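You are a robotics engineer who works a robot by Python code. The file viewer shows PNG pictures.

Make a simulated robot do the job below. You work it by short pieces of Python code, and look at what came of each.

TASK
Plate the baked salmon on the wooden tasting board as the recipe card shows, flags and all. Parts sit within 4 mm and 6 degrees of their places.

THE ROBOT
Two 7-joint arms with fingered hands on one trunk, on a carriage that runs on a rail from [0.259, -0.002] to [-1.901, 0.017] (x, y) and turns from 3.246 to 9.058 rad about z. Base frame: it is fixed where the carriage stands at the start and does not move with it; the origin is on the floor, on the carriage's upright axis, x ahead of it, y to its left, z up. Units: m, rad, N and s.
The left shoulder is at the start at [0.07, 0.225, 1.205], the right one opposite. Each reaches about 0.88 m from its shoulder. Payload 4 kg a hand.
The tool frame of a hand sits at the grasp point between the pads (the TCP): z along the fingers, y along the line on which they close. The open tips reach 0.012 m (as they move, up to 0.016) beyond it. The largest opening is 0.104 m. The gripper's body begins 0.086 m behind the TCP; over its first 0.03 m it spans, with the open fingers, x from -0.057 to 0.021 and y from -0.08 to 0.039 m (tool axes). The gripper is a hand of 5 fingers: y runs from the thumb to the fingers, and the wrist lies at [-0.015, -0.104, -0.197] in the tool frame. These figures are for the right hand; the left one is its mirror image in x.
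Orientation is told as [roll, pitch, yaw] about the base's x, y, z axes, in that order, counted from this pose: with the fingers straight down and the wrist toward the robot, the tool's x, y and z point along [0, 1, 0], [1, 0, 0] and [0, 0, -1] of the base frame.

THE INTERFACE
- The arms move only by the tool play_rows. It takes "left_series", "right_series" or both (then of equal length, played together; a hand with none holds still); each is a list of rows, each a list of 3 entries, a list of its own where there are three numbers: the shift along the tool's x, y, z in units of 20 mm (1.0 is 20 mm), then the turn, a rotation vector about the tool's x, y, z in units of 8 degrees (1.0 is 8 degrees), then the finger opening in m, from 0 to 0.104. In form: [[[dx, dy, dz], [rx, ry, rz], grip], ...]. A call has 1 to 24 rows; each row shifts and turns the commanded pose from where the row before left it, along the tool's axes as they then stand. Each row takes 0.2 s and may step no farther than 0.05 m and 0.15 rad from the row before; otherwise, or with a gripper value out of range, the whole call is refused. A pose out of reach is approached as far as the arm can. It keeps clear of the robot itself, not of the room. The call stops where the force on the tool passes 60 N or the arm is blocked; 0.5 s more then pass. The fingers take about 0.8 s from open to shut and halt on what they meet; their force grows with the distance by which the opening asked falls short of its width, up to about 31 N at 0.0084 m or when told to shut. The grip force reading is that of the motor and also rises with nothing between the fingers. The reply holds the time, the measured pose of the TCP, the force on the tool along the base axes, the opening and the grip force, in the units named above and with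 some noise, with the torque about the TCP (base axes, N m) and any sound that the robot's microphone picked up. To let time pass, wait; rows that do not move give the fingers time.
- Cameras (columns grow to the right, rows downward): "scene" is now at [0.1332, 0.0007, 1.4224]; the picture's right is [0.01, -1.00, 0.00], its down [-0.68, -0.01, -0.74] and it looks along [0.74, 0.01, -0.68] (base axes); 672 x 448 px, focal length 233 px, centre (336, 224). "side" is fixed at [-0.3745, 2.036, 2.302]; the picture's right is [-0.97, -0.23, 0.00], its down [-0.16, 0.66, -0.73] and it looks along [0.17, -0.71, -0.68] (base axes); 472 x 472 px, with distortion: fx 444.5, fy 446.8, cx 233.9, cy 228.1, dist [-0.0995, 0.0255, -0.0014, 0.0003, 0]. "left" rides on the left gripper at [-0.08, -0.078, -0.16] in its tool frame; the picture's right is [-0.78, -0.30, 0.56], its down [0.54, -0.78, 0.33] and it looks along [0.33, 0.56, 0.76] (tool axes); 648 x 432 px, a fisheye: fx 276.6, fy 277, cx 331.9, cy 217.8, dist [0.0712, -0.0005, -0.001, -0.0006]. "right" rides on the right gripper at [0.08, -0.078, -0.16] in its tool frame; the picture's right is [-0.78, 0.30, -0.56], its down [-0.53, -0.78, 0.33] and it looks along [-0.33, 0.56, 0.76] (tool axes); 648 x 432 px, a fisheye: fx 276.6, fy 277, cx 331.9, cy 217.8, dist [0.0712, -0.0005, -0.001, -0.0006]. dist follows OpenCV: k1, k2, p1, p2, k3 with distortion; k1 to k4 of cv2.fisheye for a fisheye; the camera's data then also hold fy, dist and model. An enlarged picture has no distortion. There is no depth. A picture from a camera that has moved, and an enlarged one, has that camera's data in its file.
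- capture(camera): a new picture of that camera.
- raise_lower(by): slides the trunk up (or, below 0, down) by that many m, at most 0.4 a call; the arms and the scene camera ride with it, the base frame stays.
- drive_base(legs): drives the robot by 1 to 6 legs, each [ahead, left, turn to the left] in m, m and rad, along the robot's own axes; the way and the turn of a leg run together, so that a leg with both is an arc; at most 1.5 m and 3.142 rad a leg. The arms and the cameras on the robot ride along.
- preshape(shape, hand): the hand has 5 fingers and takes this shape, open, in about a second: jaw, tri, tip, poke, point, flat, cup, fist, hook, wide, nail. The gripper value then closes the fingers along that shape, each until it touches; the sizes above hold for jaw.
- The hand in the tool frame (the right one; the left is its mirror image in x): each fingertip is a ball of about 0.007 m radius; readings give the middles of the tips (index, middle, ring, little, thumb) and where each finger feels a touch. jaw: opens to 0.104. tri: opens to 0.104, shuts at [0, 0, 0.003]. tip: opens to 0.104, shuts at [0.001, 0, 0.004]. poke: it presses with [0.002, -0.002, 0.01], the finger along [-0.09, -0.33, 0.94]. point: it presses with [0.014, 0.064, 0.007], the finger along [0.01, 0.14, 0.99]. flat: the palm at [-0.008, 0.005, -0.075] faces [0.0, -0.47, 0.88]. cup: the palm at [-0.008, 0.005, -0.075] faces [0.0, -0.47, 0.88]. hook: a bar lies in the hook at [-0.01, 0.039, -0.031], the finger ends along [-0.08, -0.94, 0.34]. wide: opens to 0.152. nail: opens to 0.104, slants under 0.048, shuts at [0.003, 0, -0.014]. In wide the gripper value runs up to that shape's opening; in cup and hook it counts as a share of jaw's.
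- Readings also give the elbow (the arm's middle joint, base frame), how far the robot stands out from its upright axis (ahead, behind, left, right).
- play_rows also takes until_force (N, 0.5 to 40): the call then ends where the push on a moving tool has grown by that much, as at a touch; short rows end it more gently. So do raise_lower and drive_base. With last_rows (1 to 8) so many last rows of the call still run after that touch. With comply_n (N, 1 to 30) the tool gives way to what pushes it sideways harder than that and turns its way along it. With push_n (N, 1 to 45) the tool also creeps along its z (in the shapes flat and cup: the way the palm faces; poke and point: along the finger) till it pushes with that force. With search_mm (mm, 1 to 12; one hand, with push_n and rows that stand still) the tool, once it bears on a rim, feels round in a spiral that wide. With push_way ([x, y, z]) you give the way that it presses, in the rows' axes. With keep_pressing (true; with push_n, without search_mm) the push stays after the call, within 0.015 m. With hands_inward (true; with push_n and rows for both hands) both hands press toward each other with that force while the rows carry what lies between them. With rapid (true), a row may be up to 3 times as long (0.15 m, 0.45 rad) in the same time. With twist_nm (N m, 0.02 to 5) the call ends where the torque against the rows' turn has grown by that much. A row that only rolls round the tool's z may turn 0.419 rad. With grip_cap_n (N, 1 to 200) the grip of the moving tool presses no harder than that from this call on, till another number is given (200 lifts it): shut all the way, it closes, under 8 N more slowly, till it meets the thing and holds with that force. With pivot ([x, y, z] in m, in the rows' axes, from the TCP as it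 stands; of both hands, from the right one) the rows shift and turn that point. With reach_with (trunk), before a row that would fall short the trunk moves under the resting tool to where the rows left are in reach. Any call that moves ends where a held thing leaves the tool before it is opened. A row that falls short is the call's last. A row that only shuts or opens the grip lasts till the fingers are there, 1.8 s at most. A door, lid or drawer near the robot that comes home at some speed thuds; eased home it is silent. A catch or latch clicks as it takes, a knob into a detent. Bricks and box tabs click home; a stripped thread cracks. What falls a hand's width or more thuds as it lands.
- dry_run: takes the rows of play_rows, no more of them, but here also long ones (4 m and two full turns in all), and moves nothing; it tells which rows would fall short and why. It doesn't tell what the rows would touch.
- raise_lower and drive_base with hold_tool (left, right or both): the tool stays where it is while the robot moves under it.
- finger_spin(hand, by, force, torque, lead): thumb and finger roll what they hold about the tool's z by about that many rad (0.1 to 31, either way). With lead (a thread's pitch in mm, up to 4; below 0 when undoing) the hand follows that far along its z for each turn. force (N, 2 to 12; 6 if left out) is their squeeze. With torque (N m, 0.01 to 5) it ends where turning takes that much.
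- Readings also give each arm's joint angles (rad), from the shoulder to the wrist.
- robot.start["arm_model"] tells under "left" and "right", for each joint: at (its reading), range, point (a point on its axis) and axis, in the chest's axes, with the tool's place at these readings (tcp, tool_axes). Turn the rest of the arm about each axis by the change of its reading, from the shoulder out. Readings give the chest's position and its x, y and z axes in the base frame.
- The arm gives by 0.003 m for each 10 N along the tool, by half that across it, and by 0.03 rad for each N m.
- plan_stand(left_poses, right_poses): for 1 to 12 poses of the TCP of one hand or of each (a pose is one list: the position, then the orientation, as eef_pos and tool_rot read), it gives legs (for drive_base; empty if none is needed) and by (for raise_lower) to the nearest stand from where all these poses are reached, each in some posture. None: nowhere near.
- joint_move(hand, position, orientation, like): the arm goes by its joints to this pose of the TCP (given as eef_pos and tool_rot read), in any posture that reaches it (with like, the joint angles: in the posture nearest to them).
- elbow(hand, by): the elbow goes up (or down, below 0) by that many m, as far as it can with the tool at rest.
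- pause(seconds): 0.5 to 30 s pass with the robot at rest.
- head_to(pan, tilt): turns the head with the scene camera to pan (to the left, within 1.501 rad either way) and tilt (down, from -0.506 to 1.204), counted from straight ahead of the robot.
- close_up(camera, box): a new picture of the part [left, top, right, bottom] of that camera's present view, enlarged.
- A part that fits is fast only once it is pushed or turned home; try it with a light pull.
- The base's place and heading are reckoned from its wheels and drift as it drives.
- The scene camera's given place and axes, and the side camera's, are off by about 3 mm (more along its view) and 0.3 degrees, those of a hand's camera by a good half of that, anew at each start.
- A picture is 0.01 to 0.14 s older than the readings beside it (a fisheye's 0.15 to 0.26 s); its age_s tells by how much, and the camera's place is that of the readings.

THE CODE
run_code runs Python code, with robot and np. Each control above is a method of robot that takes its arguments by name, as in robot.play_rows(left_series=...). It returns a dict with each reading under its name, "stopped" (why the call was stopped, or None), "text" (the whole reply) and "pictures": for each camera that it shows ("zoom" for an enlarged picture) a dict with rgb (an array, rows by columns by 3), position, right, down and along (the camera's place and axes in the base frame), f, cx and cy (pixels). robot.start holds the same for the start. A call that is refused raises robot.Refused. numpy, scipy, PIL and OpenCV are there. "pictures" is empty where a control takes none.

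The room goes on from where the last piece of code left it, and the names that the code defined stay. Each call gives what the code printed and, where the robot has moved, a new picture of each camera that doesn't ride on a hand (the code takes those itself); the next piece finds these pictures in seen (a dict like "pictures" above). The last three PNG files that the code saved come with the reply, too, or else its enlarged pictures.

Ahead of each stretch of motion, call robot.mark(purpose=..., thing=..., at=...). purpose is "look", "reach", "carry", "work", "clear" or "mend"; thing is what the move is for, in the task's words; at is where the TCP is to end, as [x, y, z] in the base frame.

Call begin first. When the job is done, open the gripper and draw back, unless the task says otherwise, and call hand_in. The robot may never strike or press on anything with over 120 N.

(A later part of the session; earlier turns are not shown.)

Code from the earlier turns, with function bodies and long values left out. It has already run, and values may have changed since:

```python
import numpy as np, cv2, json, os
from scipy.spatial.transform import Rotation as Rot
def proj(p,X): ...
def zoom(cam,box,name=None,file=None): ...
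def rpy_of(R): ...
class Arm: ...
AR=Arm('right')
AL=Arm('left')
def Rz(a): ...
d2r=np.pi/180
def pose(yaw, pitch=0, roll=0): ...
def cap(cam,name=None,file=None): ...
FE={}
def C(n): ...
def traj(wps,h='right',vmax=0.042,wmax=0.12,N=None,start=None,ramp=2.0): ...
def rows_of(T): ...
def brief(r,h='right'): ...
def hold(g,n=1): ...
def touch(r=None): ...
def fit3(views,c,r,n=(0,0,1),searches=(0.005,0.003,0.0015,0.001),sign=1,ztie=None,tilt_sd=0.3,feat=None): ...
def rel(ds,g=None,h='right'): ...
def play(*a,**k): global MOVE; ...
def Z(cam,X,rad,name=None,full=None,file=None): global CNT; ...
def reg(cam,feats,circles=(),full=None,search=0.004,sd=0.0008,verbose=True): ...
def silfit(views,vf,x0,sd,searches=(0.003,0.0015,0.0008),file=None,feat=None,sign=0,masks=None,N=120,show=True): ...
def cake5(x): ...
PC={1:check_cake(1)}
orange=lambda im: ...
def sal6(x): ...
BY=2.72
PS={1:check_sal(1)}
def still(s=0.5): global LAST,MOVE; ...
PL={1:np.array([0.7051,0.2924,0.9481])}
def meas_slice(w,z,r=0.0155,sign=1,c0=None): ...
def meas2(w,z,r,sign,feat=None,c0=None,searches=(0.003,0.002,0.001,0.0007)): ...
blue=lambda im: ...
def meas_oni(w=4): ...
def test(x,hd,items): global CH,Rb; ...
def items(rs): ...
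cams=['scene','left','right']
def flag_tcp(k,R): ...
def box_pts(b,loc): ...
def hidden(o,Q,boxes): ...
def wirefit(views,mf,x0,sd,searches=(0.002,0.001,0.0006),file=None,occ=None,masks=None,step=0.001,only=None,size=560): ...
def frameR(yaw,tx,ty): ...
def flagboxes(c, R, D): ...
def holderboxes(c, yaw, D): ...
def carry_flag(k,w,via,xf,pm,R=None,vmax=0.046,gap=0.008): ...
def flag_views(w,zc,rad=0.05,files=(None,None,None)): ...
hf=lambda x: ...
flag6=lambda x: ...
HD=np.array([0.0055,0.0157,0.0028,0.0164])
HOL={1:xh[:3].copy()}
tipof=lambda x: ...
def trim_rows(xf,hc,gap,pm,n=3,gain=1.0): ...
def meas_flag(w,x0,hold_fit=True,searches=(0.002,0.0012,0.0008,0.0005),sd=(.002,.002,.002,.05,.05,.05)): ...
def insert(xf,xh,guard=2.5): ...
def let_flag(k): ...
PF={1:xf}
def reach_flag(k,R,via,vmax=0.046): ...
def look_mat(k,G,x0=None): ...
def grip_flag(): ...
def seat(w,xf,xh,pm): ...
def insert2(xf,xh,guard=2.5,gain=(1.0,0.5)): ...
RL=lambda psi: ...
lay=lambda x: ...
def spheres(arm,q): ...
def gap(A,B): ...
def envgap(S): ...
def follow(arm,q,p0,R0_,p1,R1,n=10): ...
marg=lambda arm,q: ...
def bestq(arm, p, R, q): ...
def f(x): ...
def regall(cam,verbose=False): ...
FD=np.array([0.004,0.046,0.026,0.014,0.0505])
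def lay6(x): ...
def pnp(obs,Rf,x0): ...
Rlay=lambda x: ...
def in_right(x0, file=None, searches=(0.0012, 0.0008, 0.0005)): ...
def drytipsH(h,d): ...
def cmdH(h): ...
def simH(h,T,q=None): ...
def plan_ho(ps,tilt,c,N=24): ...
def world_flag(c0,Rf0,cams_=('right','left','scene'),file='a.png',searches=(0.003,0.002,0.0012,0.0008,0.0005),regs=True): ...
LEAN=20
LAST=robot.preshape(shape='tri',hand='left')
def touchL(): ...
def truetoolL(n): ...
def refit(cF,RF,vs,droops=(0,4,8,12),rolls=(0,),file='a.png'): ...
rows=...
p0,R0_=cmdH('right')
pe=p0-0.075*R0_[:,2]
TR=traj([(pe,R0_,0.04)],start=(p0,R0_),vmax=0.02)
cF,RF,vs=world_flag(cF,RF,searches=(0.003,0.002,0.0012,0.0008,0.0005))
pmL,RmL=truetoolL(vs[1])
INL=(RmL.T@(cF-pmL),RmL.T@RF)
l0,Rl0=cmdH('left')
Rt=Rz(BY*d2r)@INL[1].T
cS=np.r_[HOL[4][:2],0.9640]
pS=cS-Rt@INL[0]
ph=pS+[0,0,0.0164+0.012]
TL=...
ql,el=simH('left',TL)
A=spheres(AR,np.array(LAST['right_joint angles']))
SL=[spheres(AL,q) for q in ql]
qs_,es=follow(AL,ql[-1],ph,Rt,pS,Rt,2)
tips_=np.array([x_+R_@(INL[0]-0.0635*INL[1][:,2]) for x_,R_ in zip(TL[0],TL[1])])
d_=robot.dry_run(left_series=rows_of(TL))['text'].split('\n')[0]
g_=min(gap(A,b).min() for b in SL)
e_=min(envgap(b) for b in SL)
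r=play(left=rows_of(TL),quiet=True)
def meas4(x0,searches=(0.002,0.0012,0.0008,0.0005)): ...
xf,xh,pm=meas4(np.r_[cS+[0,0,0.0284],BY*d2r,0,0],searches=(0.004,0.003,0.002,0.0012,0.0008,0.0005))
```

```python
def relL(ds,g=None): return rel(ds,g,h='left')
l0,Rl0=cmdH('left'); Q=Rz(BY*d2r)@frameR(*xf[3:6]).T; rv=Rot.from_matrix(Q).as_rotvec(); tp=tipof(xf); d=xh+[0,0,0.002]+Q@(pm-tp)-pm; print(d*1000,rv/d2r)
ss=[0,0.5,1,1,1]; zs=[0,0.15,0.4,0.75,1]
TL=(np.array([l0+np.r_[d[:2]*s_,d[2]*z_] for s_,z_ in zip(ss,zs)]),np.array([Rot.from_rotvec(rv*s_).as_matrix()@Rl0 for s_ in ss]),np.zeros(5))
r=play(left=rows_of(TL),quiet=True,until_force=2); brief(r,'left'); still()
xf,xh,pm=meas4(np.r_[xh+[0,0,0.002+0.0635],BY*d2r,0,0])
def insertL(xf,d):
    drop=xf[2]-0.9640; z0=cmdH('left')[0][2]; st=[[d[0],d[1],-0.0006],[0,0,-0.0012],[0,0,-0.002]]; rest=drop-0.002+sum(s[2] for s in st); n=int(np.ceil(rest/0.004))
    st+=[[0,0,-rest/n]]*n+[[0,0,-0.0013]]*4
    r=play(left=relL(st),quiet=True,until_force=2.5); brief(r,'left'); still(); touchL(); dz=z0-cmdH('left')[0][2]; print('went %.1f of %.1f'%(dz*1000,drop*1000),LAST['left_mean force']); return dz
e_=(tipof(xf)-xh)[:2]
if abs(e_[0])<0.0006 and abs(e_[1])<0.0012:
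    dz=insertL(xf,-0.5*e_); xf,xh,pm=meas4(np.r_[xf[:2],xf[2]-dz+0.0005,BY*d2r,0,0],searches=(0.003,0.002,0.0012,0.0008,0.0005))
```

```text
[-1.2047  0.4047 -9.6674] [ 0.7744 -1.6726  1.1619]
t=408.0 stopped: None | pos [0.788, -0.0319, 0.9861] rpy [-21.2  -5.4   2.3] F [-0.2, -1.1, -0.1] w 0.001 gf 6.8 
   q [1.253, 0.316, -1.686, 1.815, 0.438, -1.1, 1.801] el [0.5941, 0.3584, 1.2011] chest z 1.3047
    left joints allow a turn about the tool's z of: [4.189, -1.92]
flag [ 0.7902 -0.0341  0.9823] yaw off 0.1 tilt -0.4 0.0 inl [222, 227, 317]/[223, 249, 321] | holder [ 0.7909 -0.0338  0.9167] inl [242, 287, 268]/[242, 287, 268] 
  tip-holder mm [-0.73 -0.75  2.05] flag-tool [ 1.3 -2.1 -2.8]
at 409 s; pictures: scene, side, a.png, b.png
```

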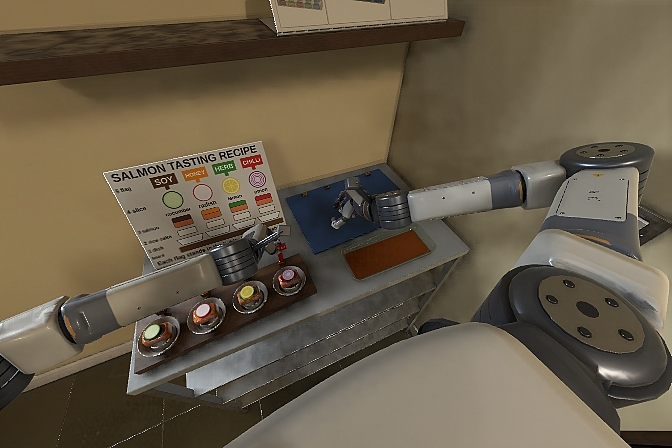

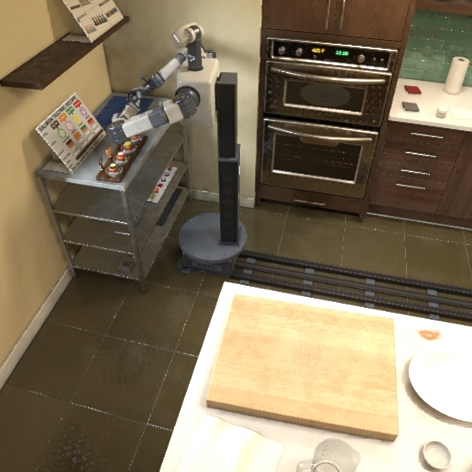

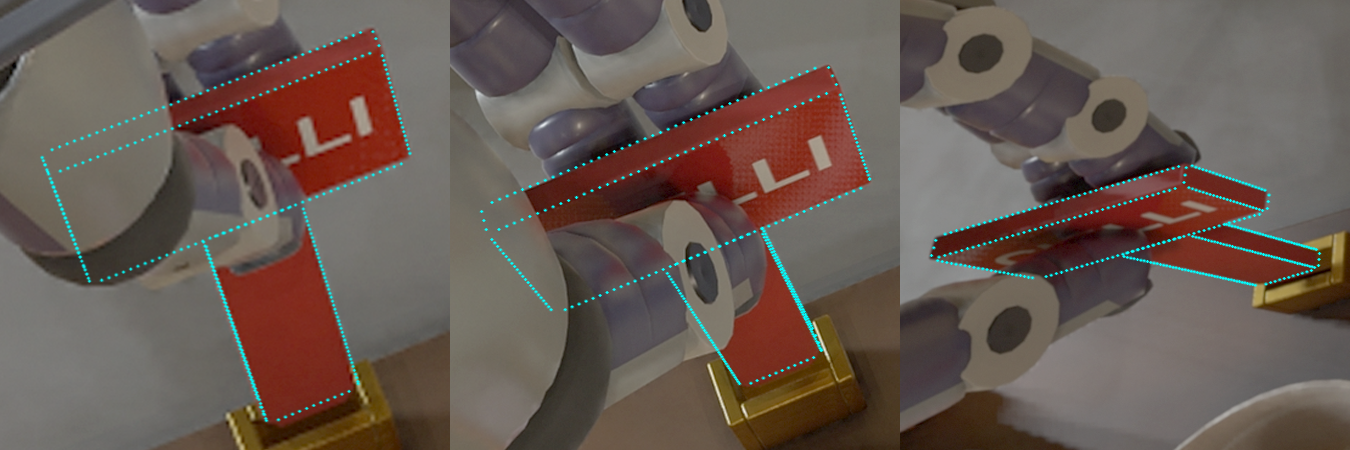

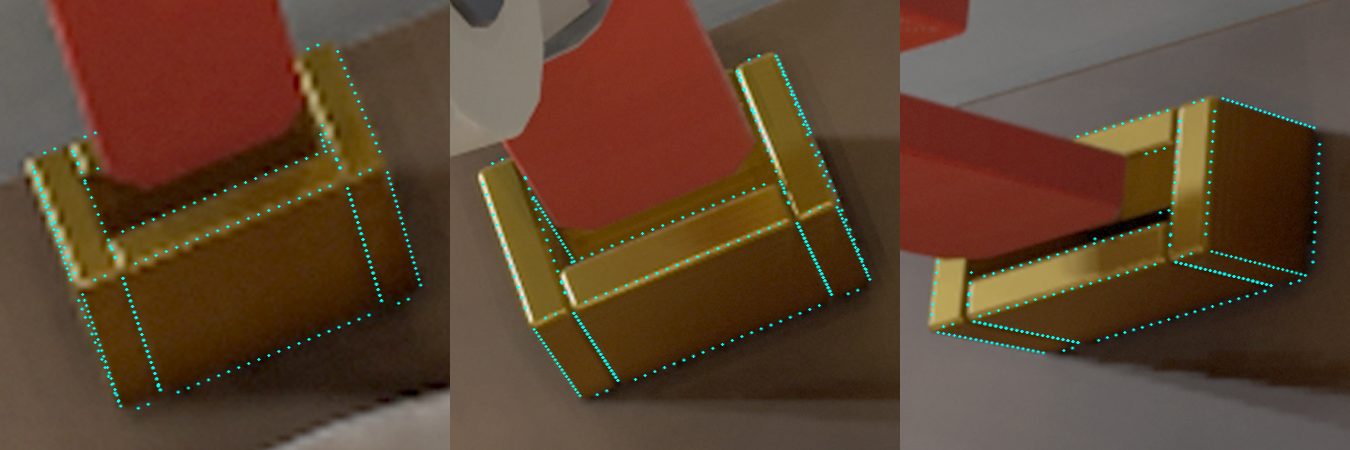

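```python
dz=insertL(xf,-0.9*e_); xf,xh,pm=meas4(np.r_[xh[:2],xf[2]-dz+0.0005,BY*d2r,0,0],searches=(0.003,0.002,0.0012,0.0008,0.0005))
```

```text
t=411.4 stopped: stopped in row 11 (left hand): the force on the tool changed by as much as was asked; the commanded pose now lies on the row's line, as far along as the tool got | pos [0.7903, -0.0305, 0.9655] rpy [-21.2  -5.4   2.3] F [0.7, -0.3, 0.9] w 0.0011 gf 7.1 
   q [1.213, 0.314, -1.693, 1.785, 0.398, -1.072, 1.801] el [0.5904, 0.3543, 1.188] chest z 1.3047
    left joints allow a turn about the tool's z of: [4.363, -2.094] / stopped in row 11 (left hand): the force on the tool changed by as much as was asked; the commanded pose now lies on the row's line, as far along as the tool got
   L tips [[-0.0087, 0.0075, 0.0038], [0.0073, 0.007, 0.0038], [-0.0004, -0.0085, 0.0027]] [[-0.0092, 0.0019, 0.0037], [0.0077, 0.0026, 0.0039], None, None, [0.0007, -0.0013, 0.0032]] w 0.0013 gf 6.9
went 18.8 of 18.3 [0.03, 0.23, 1.08]
flag [ 0.791  -0.0331  0.9638] yaw off -0.0 tilt -0.3 -0.2 inl [198, 213, 252]/[201, 215, 253] | holder [ 0.7908 -0.0338  0.9169] inl [256, 261, 269]/[256, 261, 269] 
  tip-holder mm [  0.44   0.46 -16.56] flag-tool [ 1.1 -2.2 -2.4]
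at 412 s; pictures: scene, side, a.png, b.png
```

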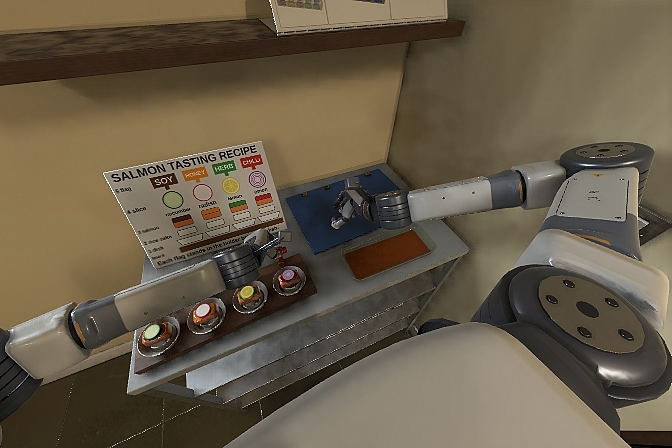

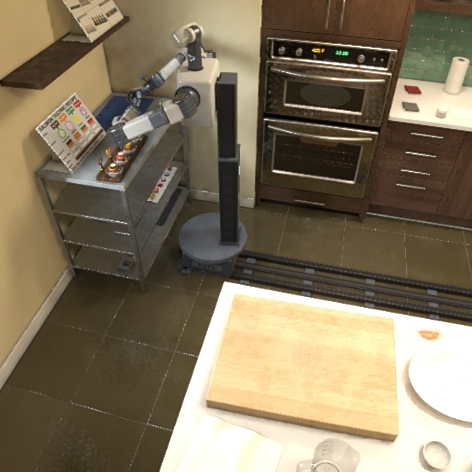

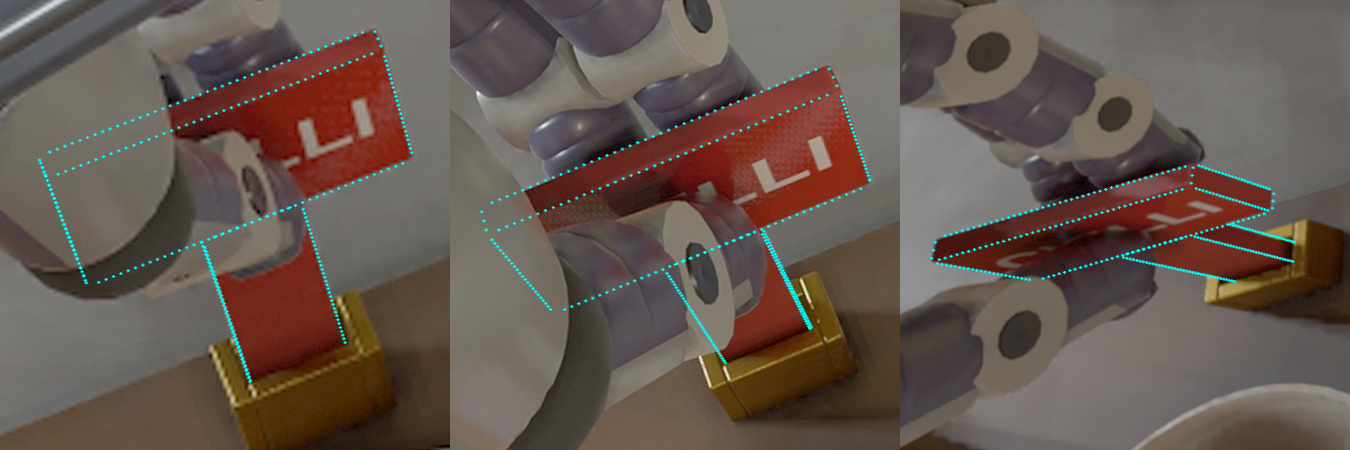

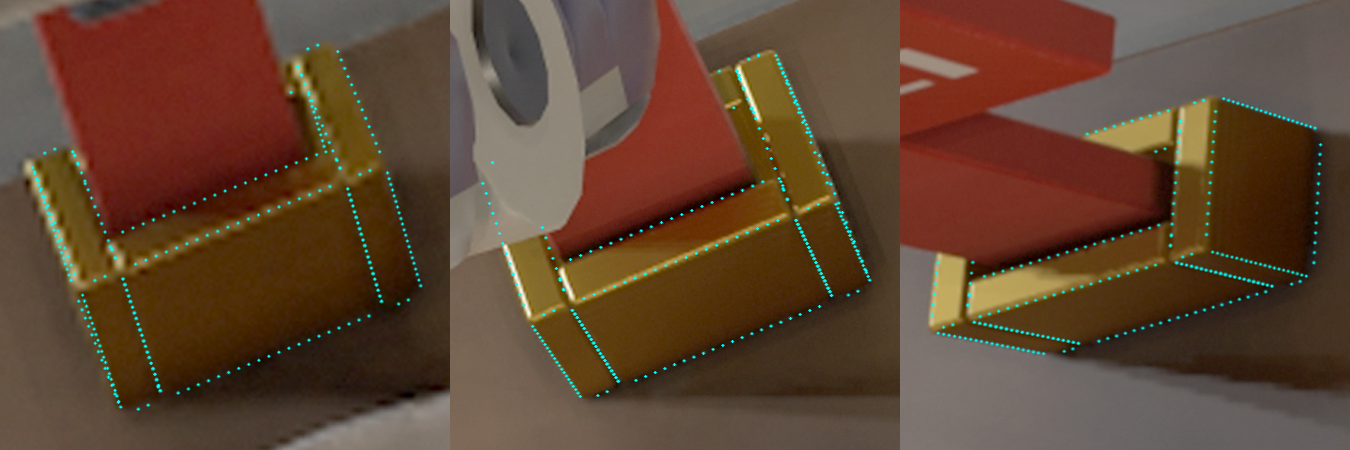

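```python
robot.mark(purpose='clear',thing='CHILLI flag',at=[0.64,0.30,1.17])
r=play(left=hold(0.010,1)+hold(0.024,2),quiet=True); still(); touchL(); FE['h4']['gone']=True
xf,xh,pm=meas4(xf); PF[4]=xf
assert np.abs(xf[3:6]-[BY*d2r,0,0]).max()<3.5*d2r and not LAST.get('left_touch')
l0,Rl0=cmdH('left'); p0,R0_=cmdH('right')
TL=traj([(l0+[0,0,0.04],Rl0,0.024),([0.76,0.04,1.09],None,0.05),([0.64,0.30,1.17],pose(-28,4,0),0.104)],h='left',start=(l0,Rl0),N=14)
TR=traj([([0.81,-0.27,1.13],pose(-22,0,25),0.104)],start=(p0,R0_),N=14)
ql,el=simH('left',TL); qr,er=simH('right',TR); SL=[spheres(AL,q) for q in ql]; SR=[spheres(AR,q) for q in qr]
d_=robot.dry_run(left_series=rows_of(TL),right_series=rows_of(TR))['text'].split('\n')[0]
e_=min(envgap(b) for b in SL+SR); g_=min(gap(a,b).min() for a,b in zip(SR,SL)); print(el,er,e_,g_,d_,np.round((TL[0][:5]-l0)*1000).tolist(),'elbow y',min(a[21,1] for a in SR),min(a[:,1].min() for a in SR))
assert e_>0.015 and g_>0.03 and d_.startswith('every')
r=play(rows_of(TR),left=rows_of(TL)); brief(r,'left'); still()
```

```text
L tips [[-0.0088, 0.0196, 0.0036], [0.008, 0.0195, 0.004], [-0.0002, -0.0203, 0.0019]] None w 0.0252 gf 0.0
flag [ 0.7913 -0.0331  0.9639] yaw off -1.3 tilt -0.2 -0.2 inl [167, 253, 273]/[176, 256, 276] | holder [ 0.7909 -0.0338  0.9169] inl [246, 188, 267]/[246, 196, 267] 
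  tip-holder mm [  0.65   0.35 -16.46] flag-tool [ 1.3 -2.1 -1.8]
7.538856488610951e-08 2.922318484875775e-07 0.022649350128218455 0.10756584073522632 every row is in reach [[0.0, 0.0, 0.0], [0.0, 0.0, 10.0], [0.0, 0.0, 38.0], [-5.0, 13.0, 73.0], [-16.0, 38.0, 100.0]] elbow y -0.216773 -0.5437695198969387
t=417.3 stopped: None | pos [0.8096, -0.2714, 1.1294] rpy [ 25.2   0.2 -21.9] F [-0.5, -0.2, -0.8] w 0.1003 gf 0.1 
   q [1.723, 1.499, -1.745, 2.194, 1.011, -0.991, 1.538] el [0.4489, -0.5433, 1.3129] chest z 1.3074
    left joints allow a turn about the tool's z of: [3.491, -2.269] / right joints allow a turn about the tool's z of: [1.92, -0.698]
t=417.3 stopped: None | pos [0.6395, 0.3006, 1.172] rpy [ -0.3  -4.1 -27.9] F [0.1, -0.3, 0.0] w 0.0985 gf 0.0 
   q [1.731, 1.492, -1.529, 2.361, 1.527, -1.009, 0.304] el [0.2935, 0.5678, 1.3152] chest z 1.3074
    left joints allow a turn about the tool's z of: [3.491, -2.269] / right joints allow a turn about the tool's z of: [1.92, -0.698]
at 418 s; pictures: scene, side, a.png, b.png
```

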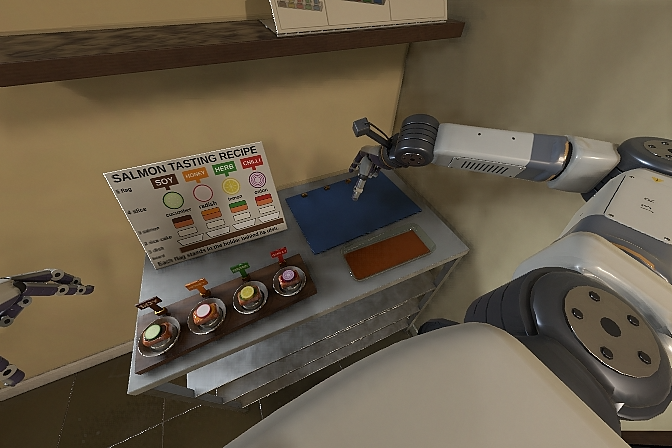

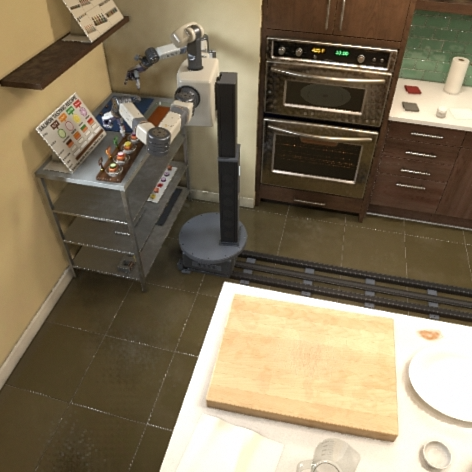

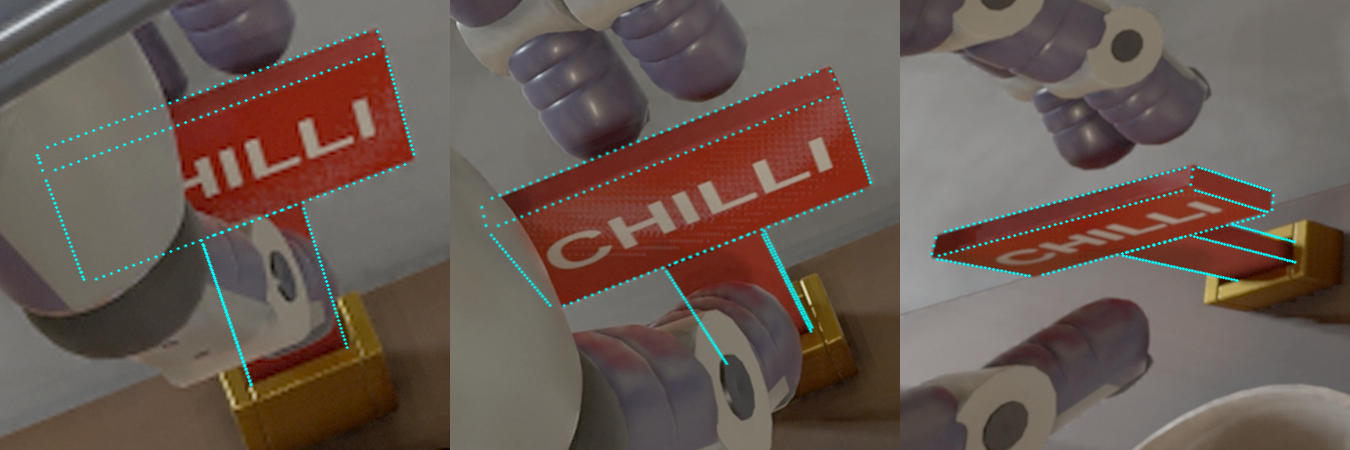

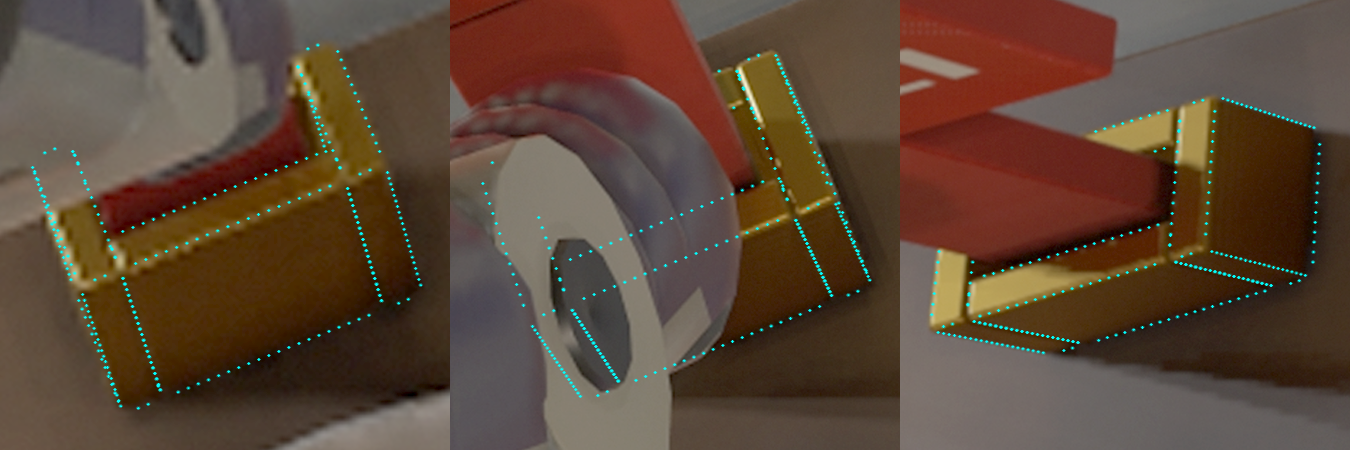

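```python
still(1.5)
fulls={c_:reg(c_,['c_rice','c_cuc','c_lem','c_rad','c_oni','c_dish','c_slice'],[('pd%d'%k,.046,dict(sign=1)) for k in (1,2,3,4)],verbose=(c_=='scene')) for c_ in cams}
def vis_views(X,rad):
    out=[]
    for c_ in cams:
        uv=proj(fulls[c_],np.array(X))[0]; H_,W_=fulls[c_]['rgb'].shape[:2]
        if 25<uv[0]<W_-25 and 22<uv[1]<H_-22: out.append(Z(c_,X,rad,None,fulls[c_]))
    return out
tiles=[]
for w in (1,2,3,4):
    Wc=FE['w%d'%w]['X']; vs=vis_views([*Wc[:2],0.93],0.058); V=[C(v) for v in vs]
    cd,nd,i1=fit3([(v,None) for v in V],FE['pd%d'%w]['X'],0.046,searches=(0.002,0.001,0.0007),sign=1)
    xs,i2=silfit(V,sal6,PS[w],[.002,.002,.001,.04,.04,.04],searches=(0.002,0.001,0.0007),feat=orange)
    cs,ns_,i3=fit3([(v,None) for v in V],PL[w],0.0155,searches=(0.001,0.0007),sign=1)
    xc,i5=silfit(V,cake5,PC[w],[.002,.002,.001,.02,.02],searches=(0.0015,0.001,0.0007))
    vf=vis_views([*HOL[w][:2],0.945],0.05); xf_,i4=wirefit([C(v) for v in vf],flag6,PF[w],[.002,.002,.002,.05,.05,.05],searches=(0.0015,0.001,0.0005),occ=lambda x:holderboxes(HOL[w],BY*d2r,HD))
    o=lambda a:np.round((a[:2]-Wc[:2])*1000,1)
    print(w,[v[0] for v in vs],'dish',o(cd),i1,'\n   cake',o(xc),i5,'| salmon',o(xs),'yaw %.1f tilt %.1f %.1f'%(xs[3]/d2r-BY,xs[4]/d2r,xs[5]/d2r),i2,'\n   slice',o(cs),round(cs[2],4),i3,'\n   flag',np.round((xf_[:2]-HOL[w][:2])*1000,1),round(xf_[2],4),'yaw %.1f tilt %.1f %.1f'%(xf_[3]/d2r-BY,xf_[4]/d2r,xf_[5]/d2r),i4)
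zoom('scene',[95,135,325,365],None,'a.png'); zoom('scene',[125,240,325,370],None,'b.png'); cap('left',file='c.png');
```

```text
pd1 n=120/120 rms=0.15 [-0.5 -0.2]
    pd2 n=119/120 rms=0.14 [-0.6 -0.2]
    pd3 n=120/120 rms=0.14 [-0.5 -0.1]
    pd4 n=120/120 rms=0.13 [-0.6  0. ]
   reg scene ['c_rice', 'c_cuc', 'c_lem', 'c_rad', 'c_oni', 'c_dish', 'c_slice', 'pd1', 'pd2', 'pd3', 'pd4'] shift(base) mm [0.4 0.1 0.2] res [0.  0.1 0.  0.  0.  0.1 0.1 0.1 0.1 0.  0.1]
1 ['S', 'L'] dish [-0.2 -0.8] inliers [120, 120] of [120, 120], tilt 0.4 deg 
   cake [-0.5 -2.1] inl [79, 75]/[87, 91] | salmon [ 0.9 -1.3] yaw -0.3 tilt 0.4 1.6 inl [104, 99]/[107, 112] 
   slice [-0.1 -0.5] 0.9482 inliers [120, 120] of [120, 120], tilt 0.4 deg 
   flag [-0.4  0.2] 0.9642 yaw 1.6 tilt -0.0 -0.3 inl [277, 279]/[277, 294]
2 ['S', 'L'] dish [0.  0.6] inliers [120, 120] of [120, 120], tilt 0.3 deg 
   cake [ 0.1 -1.6] inl [70, 72]/[85, 90] | salmon [ 0.1 -1.1] yaw 0.6 tilt 0.3 1.4 inl [101, 102]/[103, 107] 
   slice [ 0.1 -1.2] 0.9482 inliers [120, 120] of [120, 120], tilt 0.3 deg 
   flag [-0.4  0.3] 0.9639 yaw 0.3 tilt 0.0 -0.2 inl [316, 316]/[318, 318]
3 ['S', 'L', 'R'] dish [ 0.3 -0.1] inliers [120, 113, 118] of [120, 120, 120], tilt 0.8 deg 
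   cake [ 0.5 -0.2] inl [74, 79, 55]/[100, 95, 108] | salmon [0.1 0.6] yaw -0.0 tilt 0.2 0.8 inl [102, 95, 67]/[111, 116, 120] 
   slice [-0.2  0.7] 0.948 inliers [120, 120, 109] of [120, 120, 120], tilt 1.2 deg 
   flag [ 0.3 -0. ] 0.9639 yaw -1.8 tilt 0.1 -0.1 inl [319, 313, 289]/[324, 314, 289]
4 ['S', 'L', 'R'] dish [-0.7  0.6] inliers [114, 110, 120] of [114, 112, 120], tilt 0.4 deg 
   cake [ 0.1 -1.8] inl [80, 92, 100]/[110, 100, 115] | salmon [-0.8 -1.1] yaw -0.0 tilt 0.5 1.1 inl [108, 79, 109]/[119, 116, 117] 
   slice [-0.6 -1. ] 0.9478 inliers [120, 120, 120] of [120, 120, 120], tilt 0.2 deg 
   flag [0.3 0.6] 0.9636 yaw -0.8 tilt 0.1 -0.1 inl [327, 316, 305]/[327, 316, 306]
at 419 s; pictures: scene, side, a.png, b.png, c.png
```

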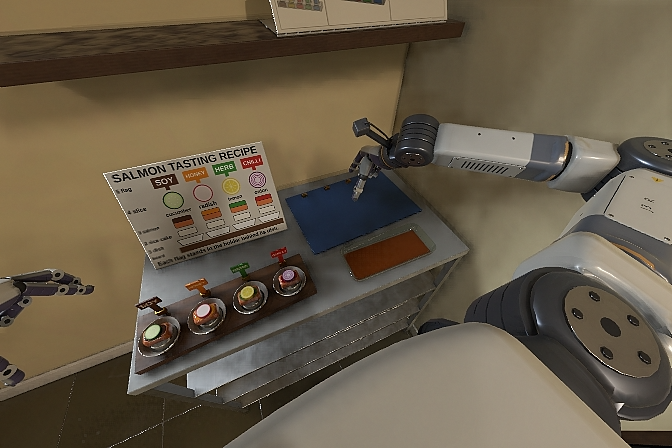

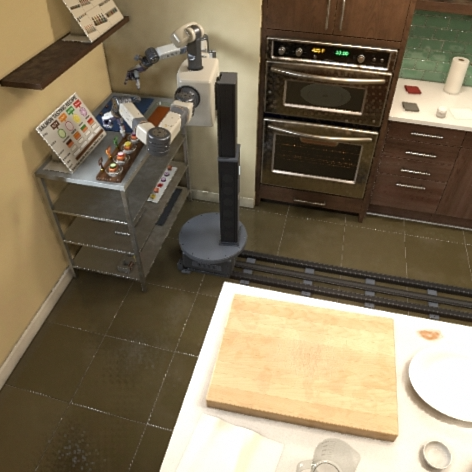

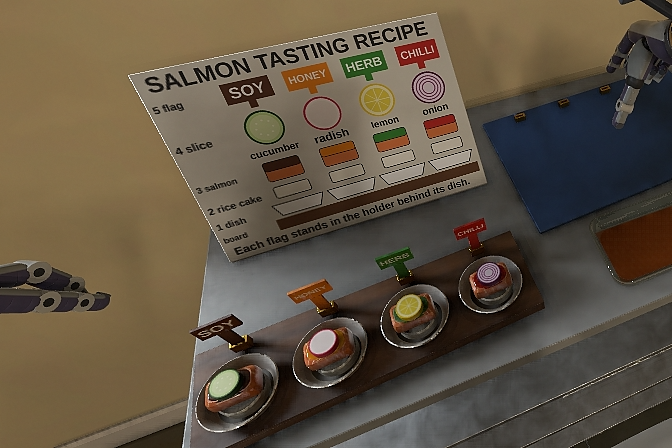

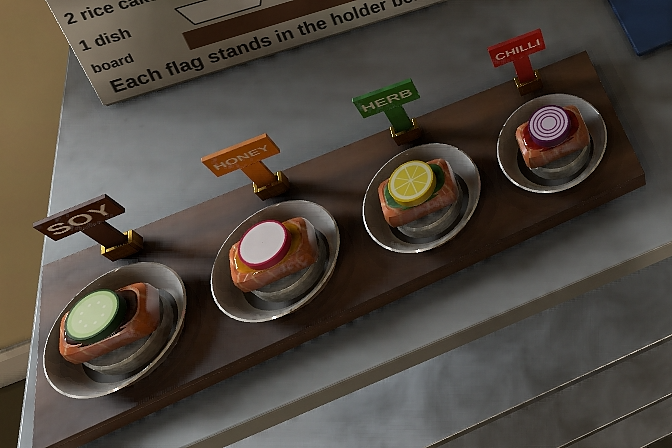

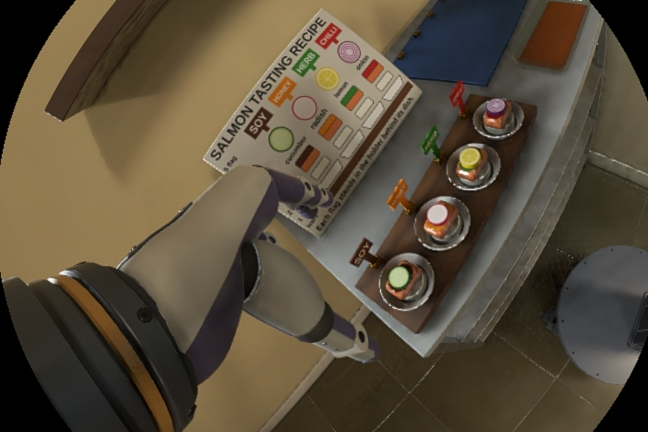

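Request:
hand_in()

```text
Handed in.
```

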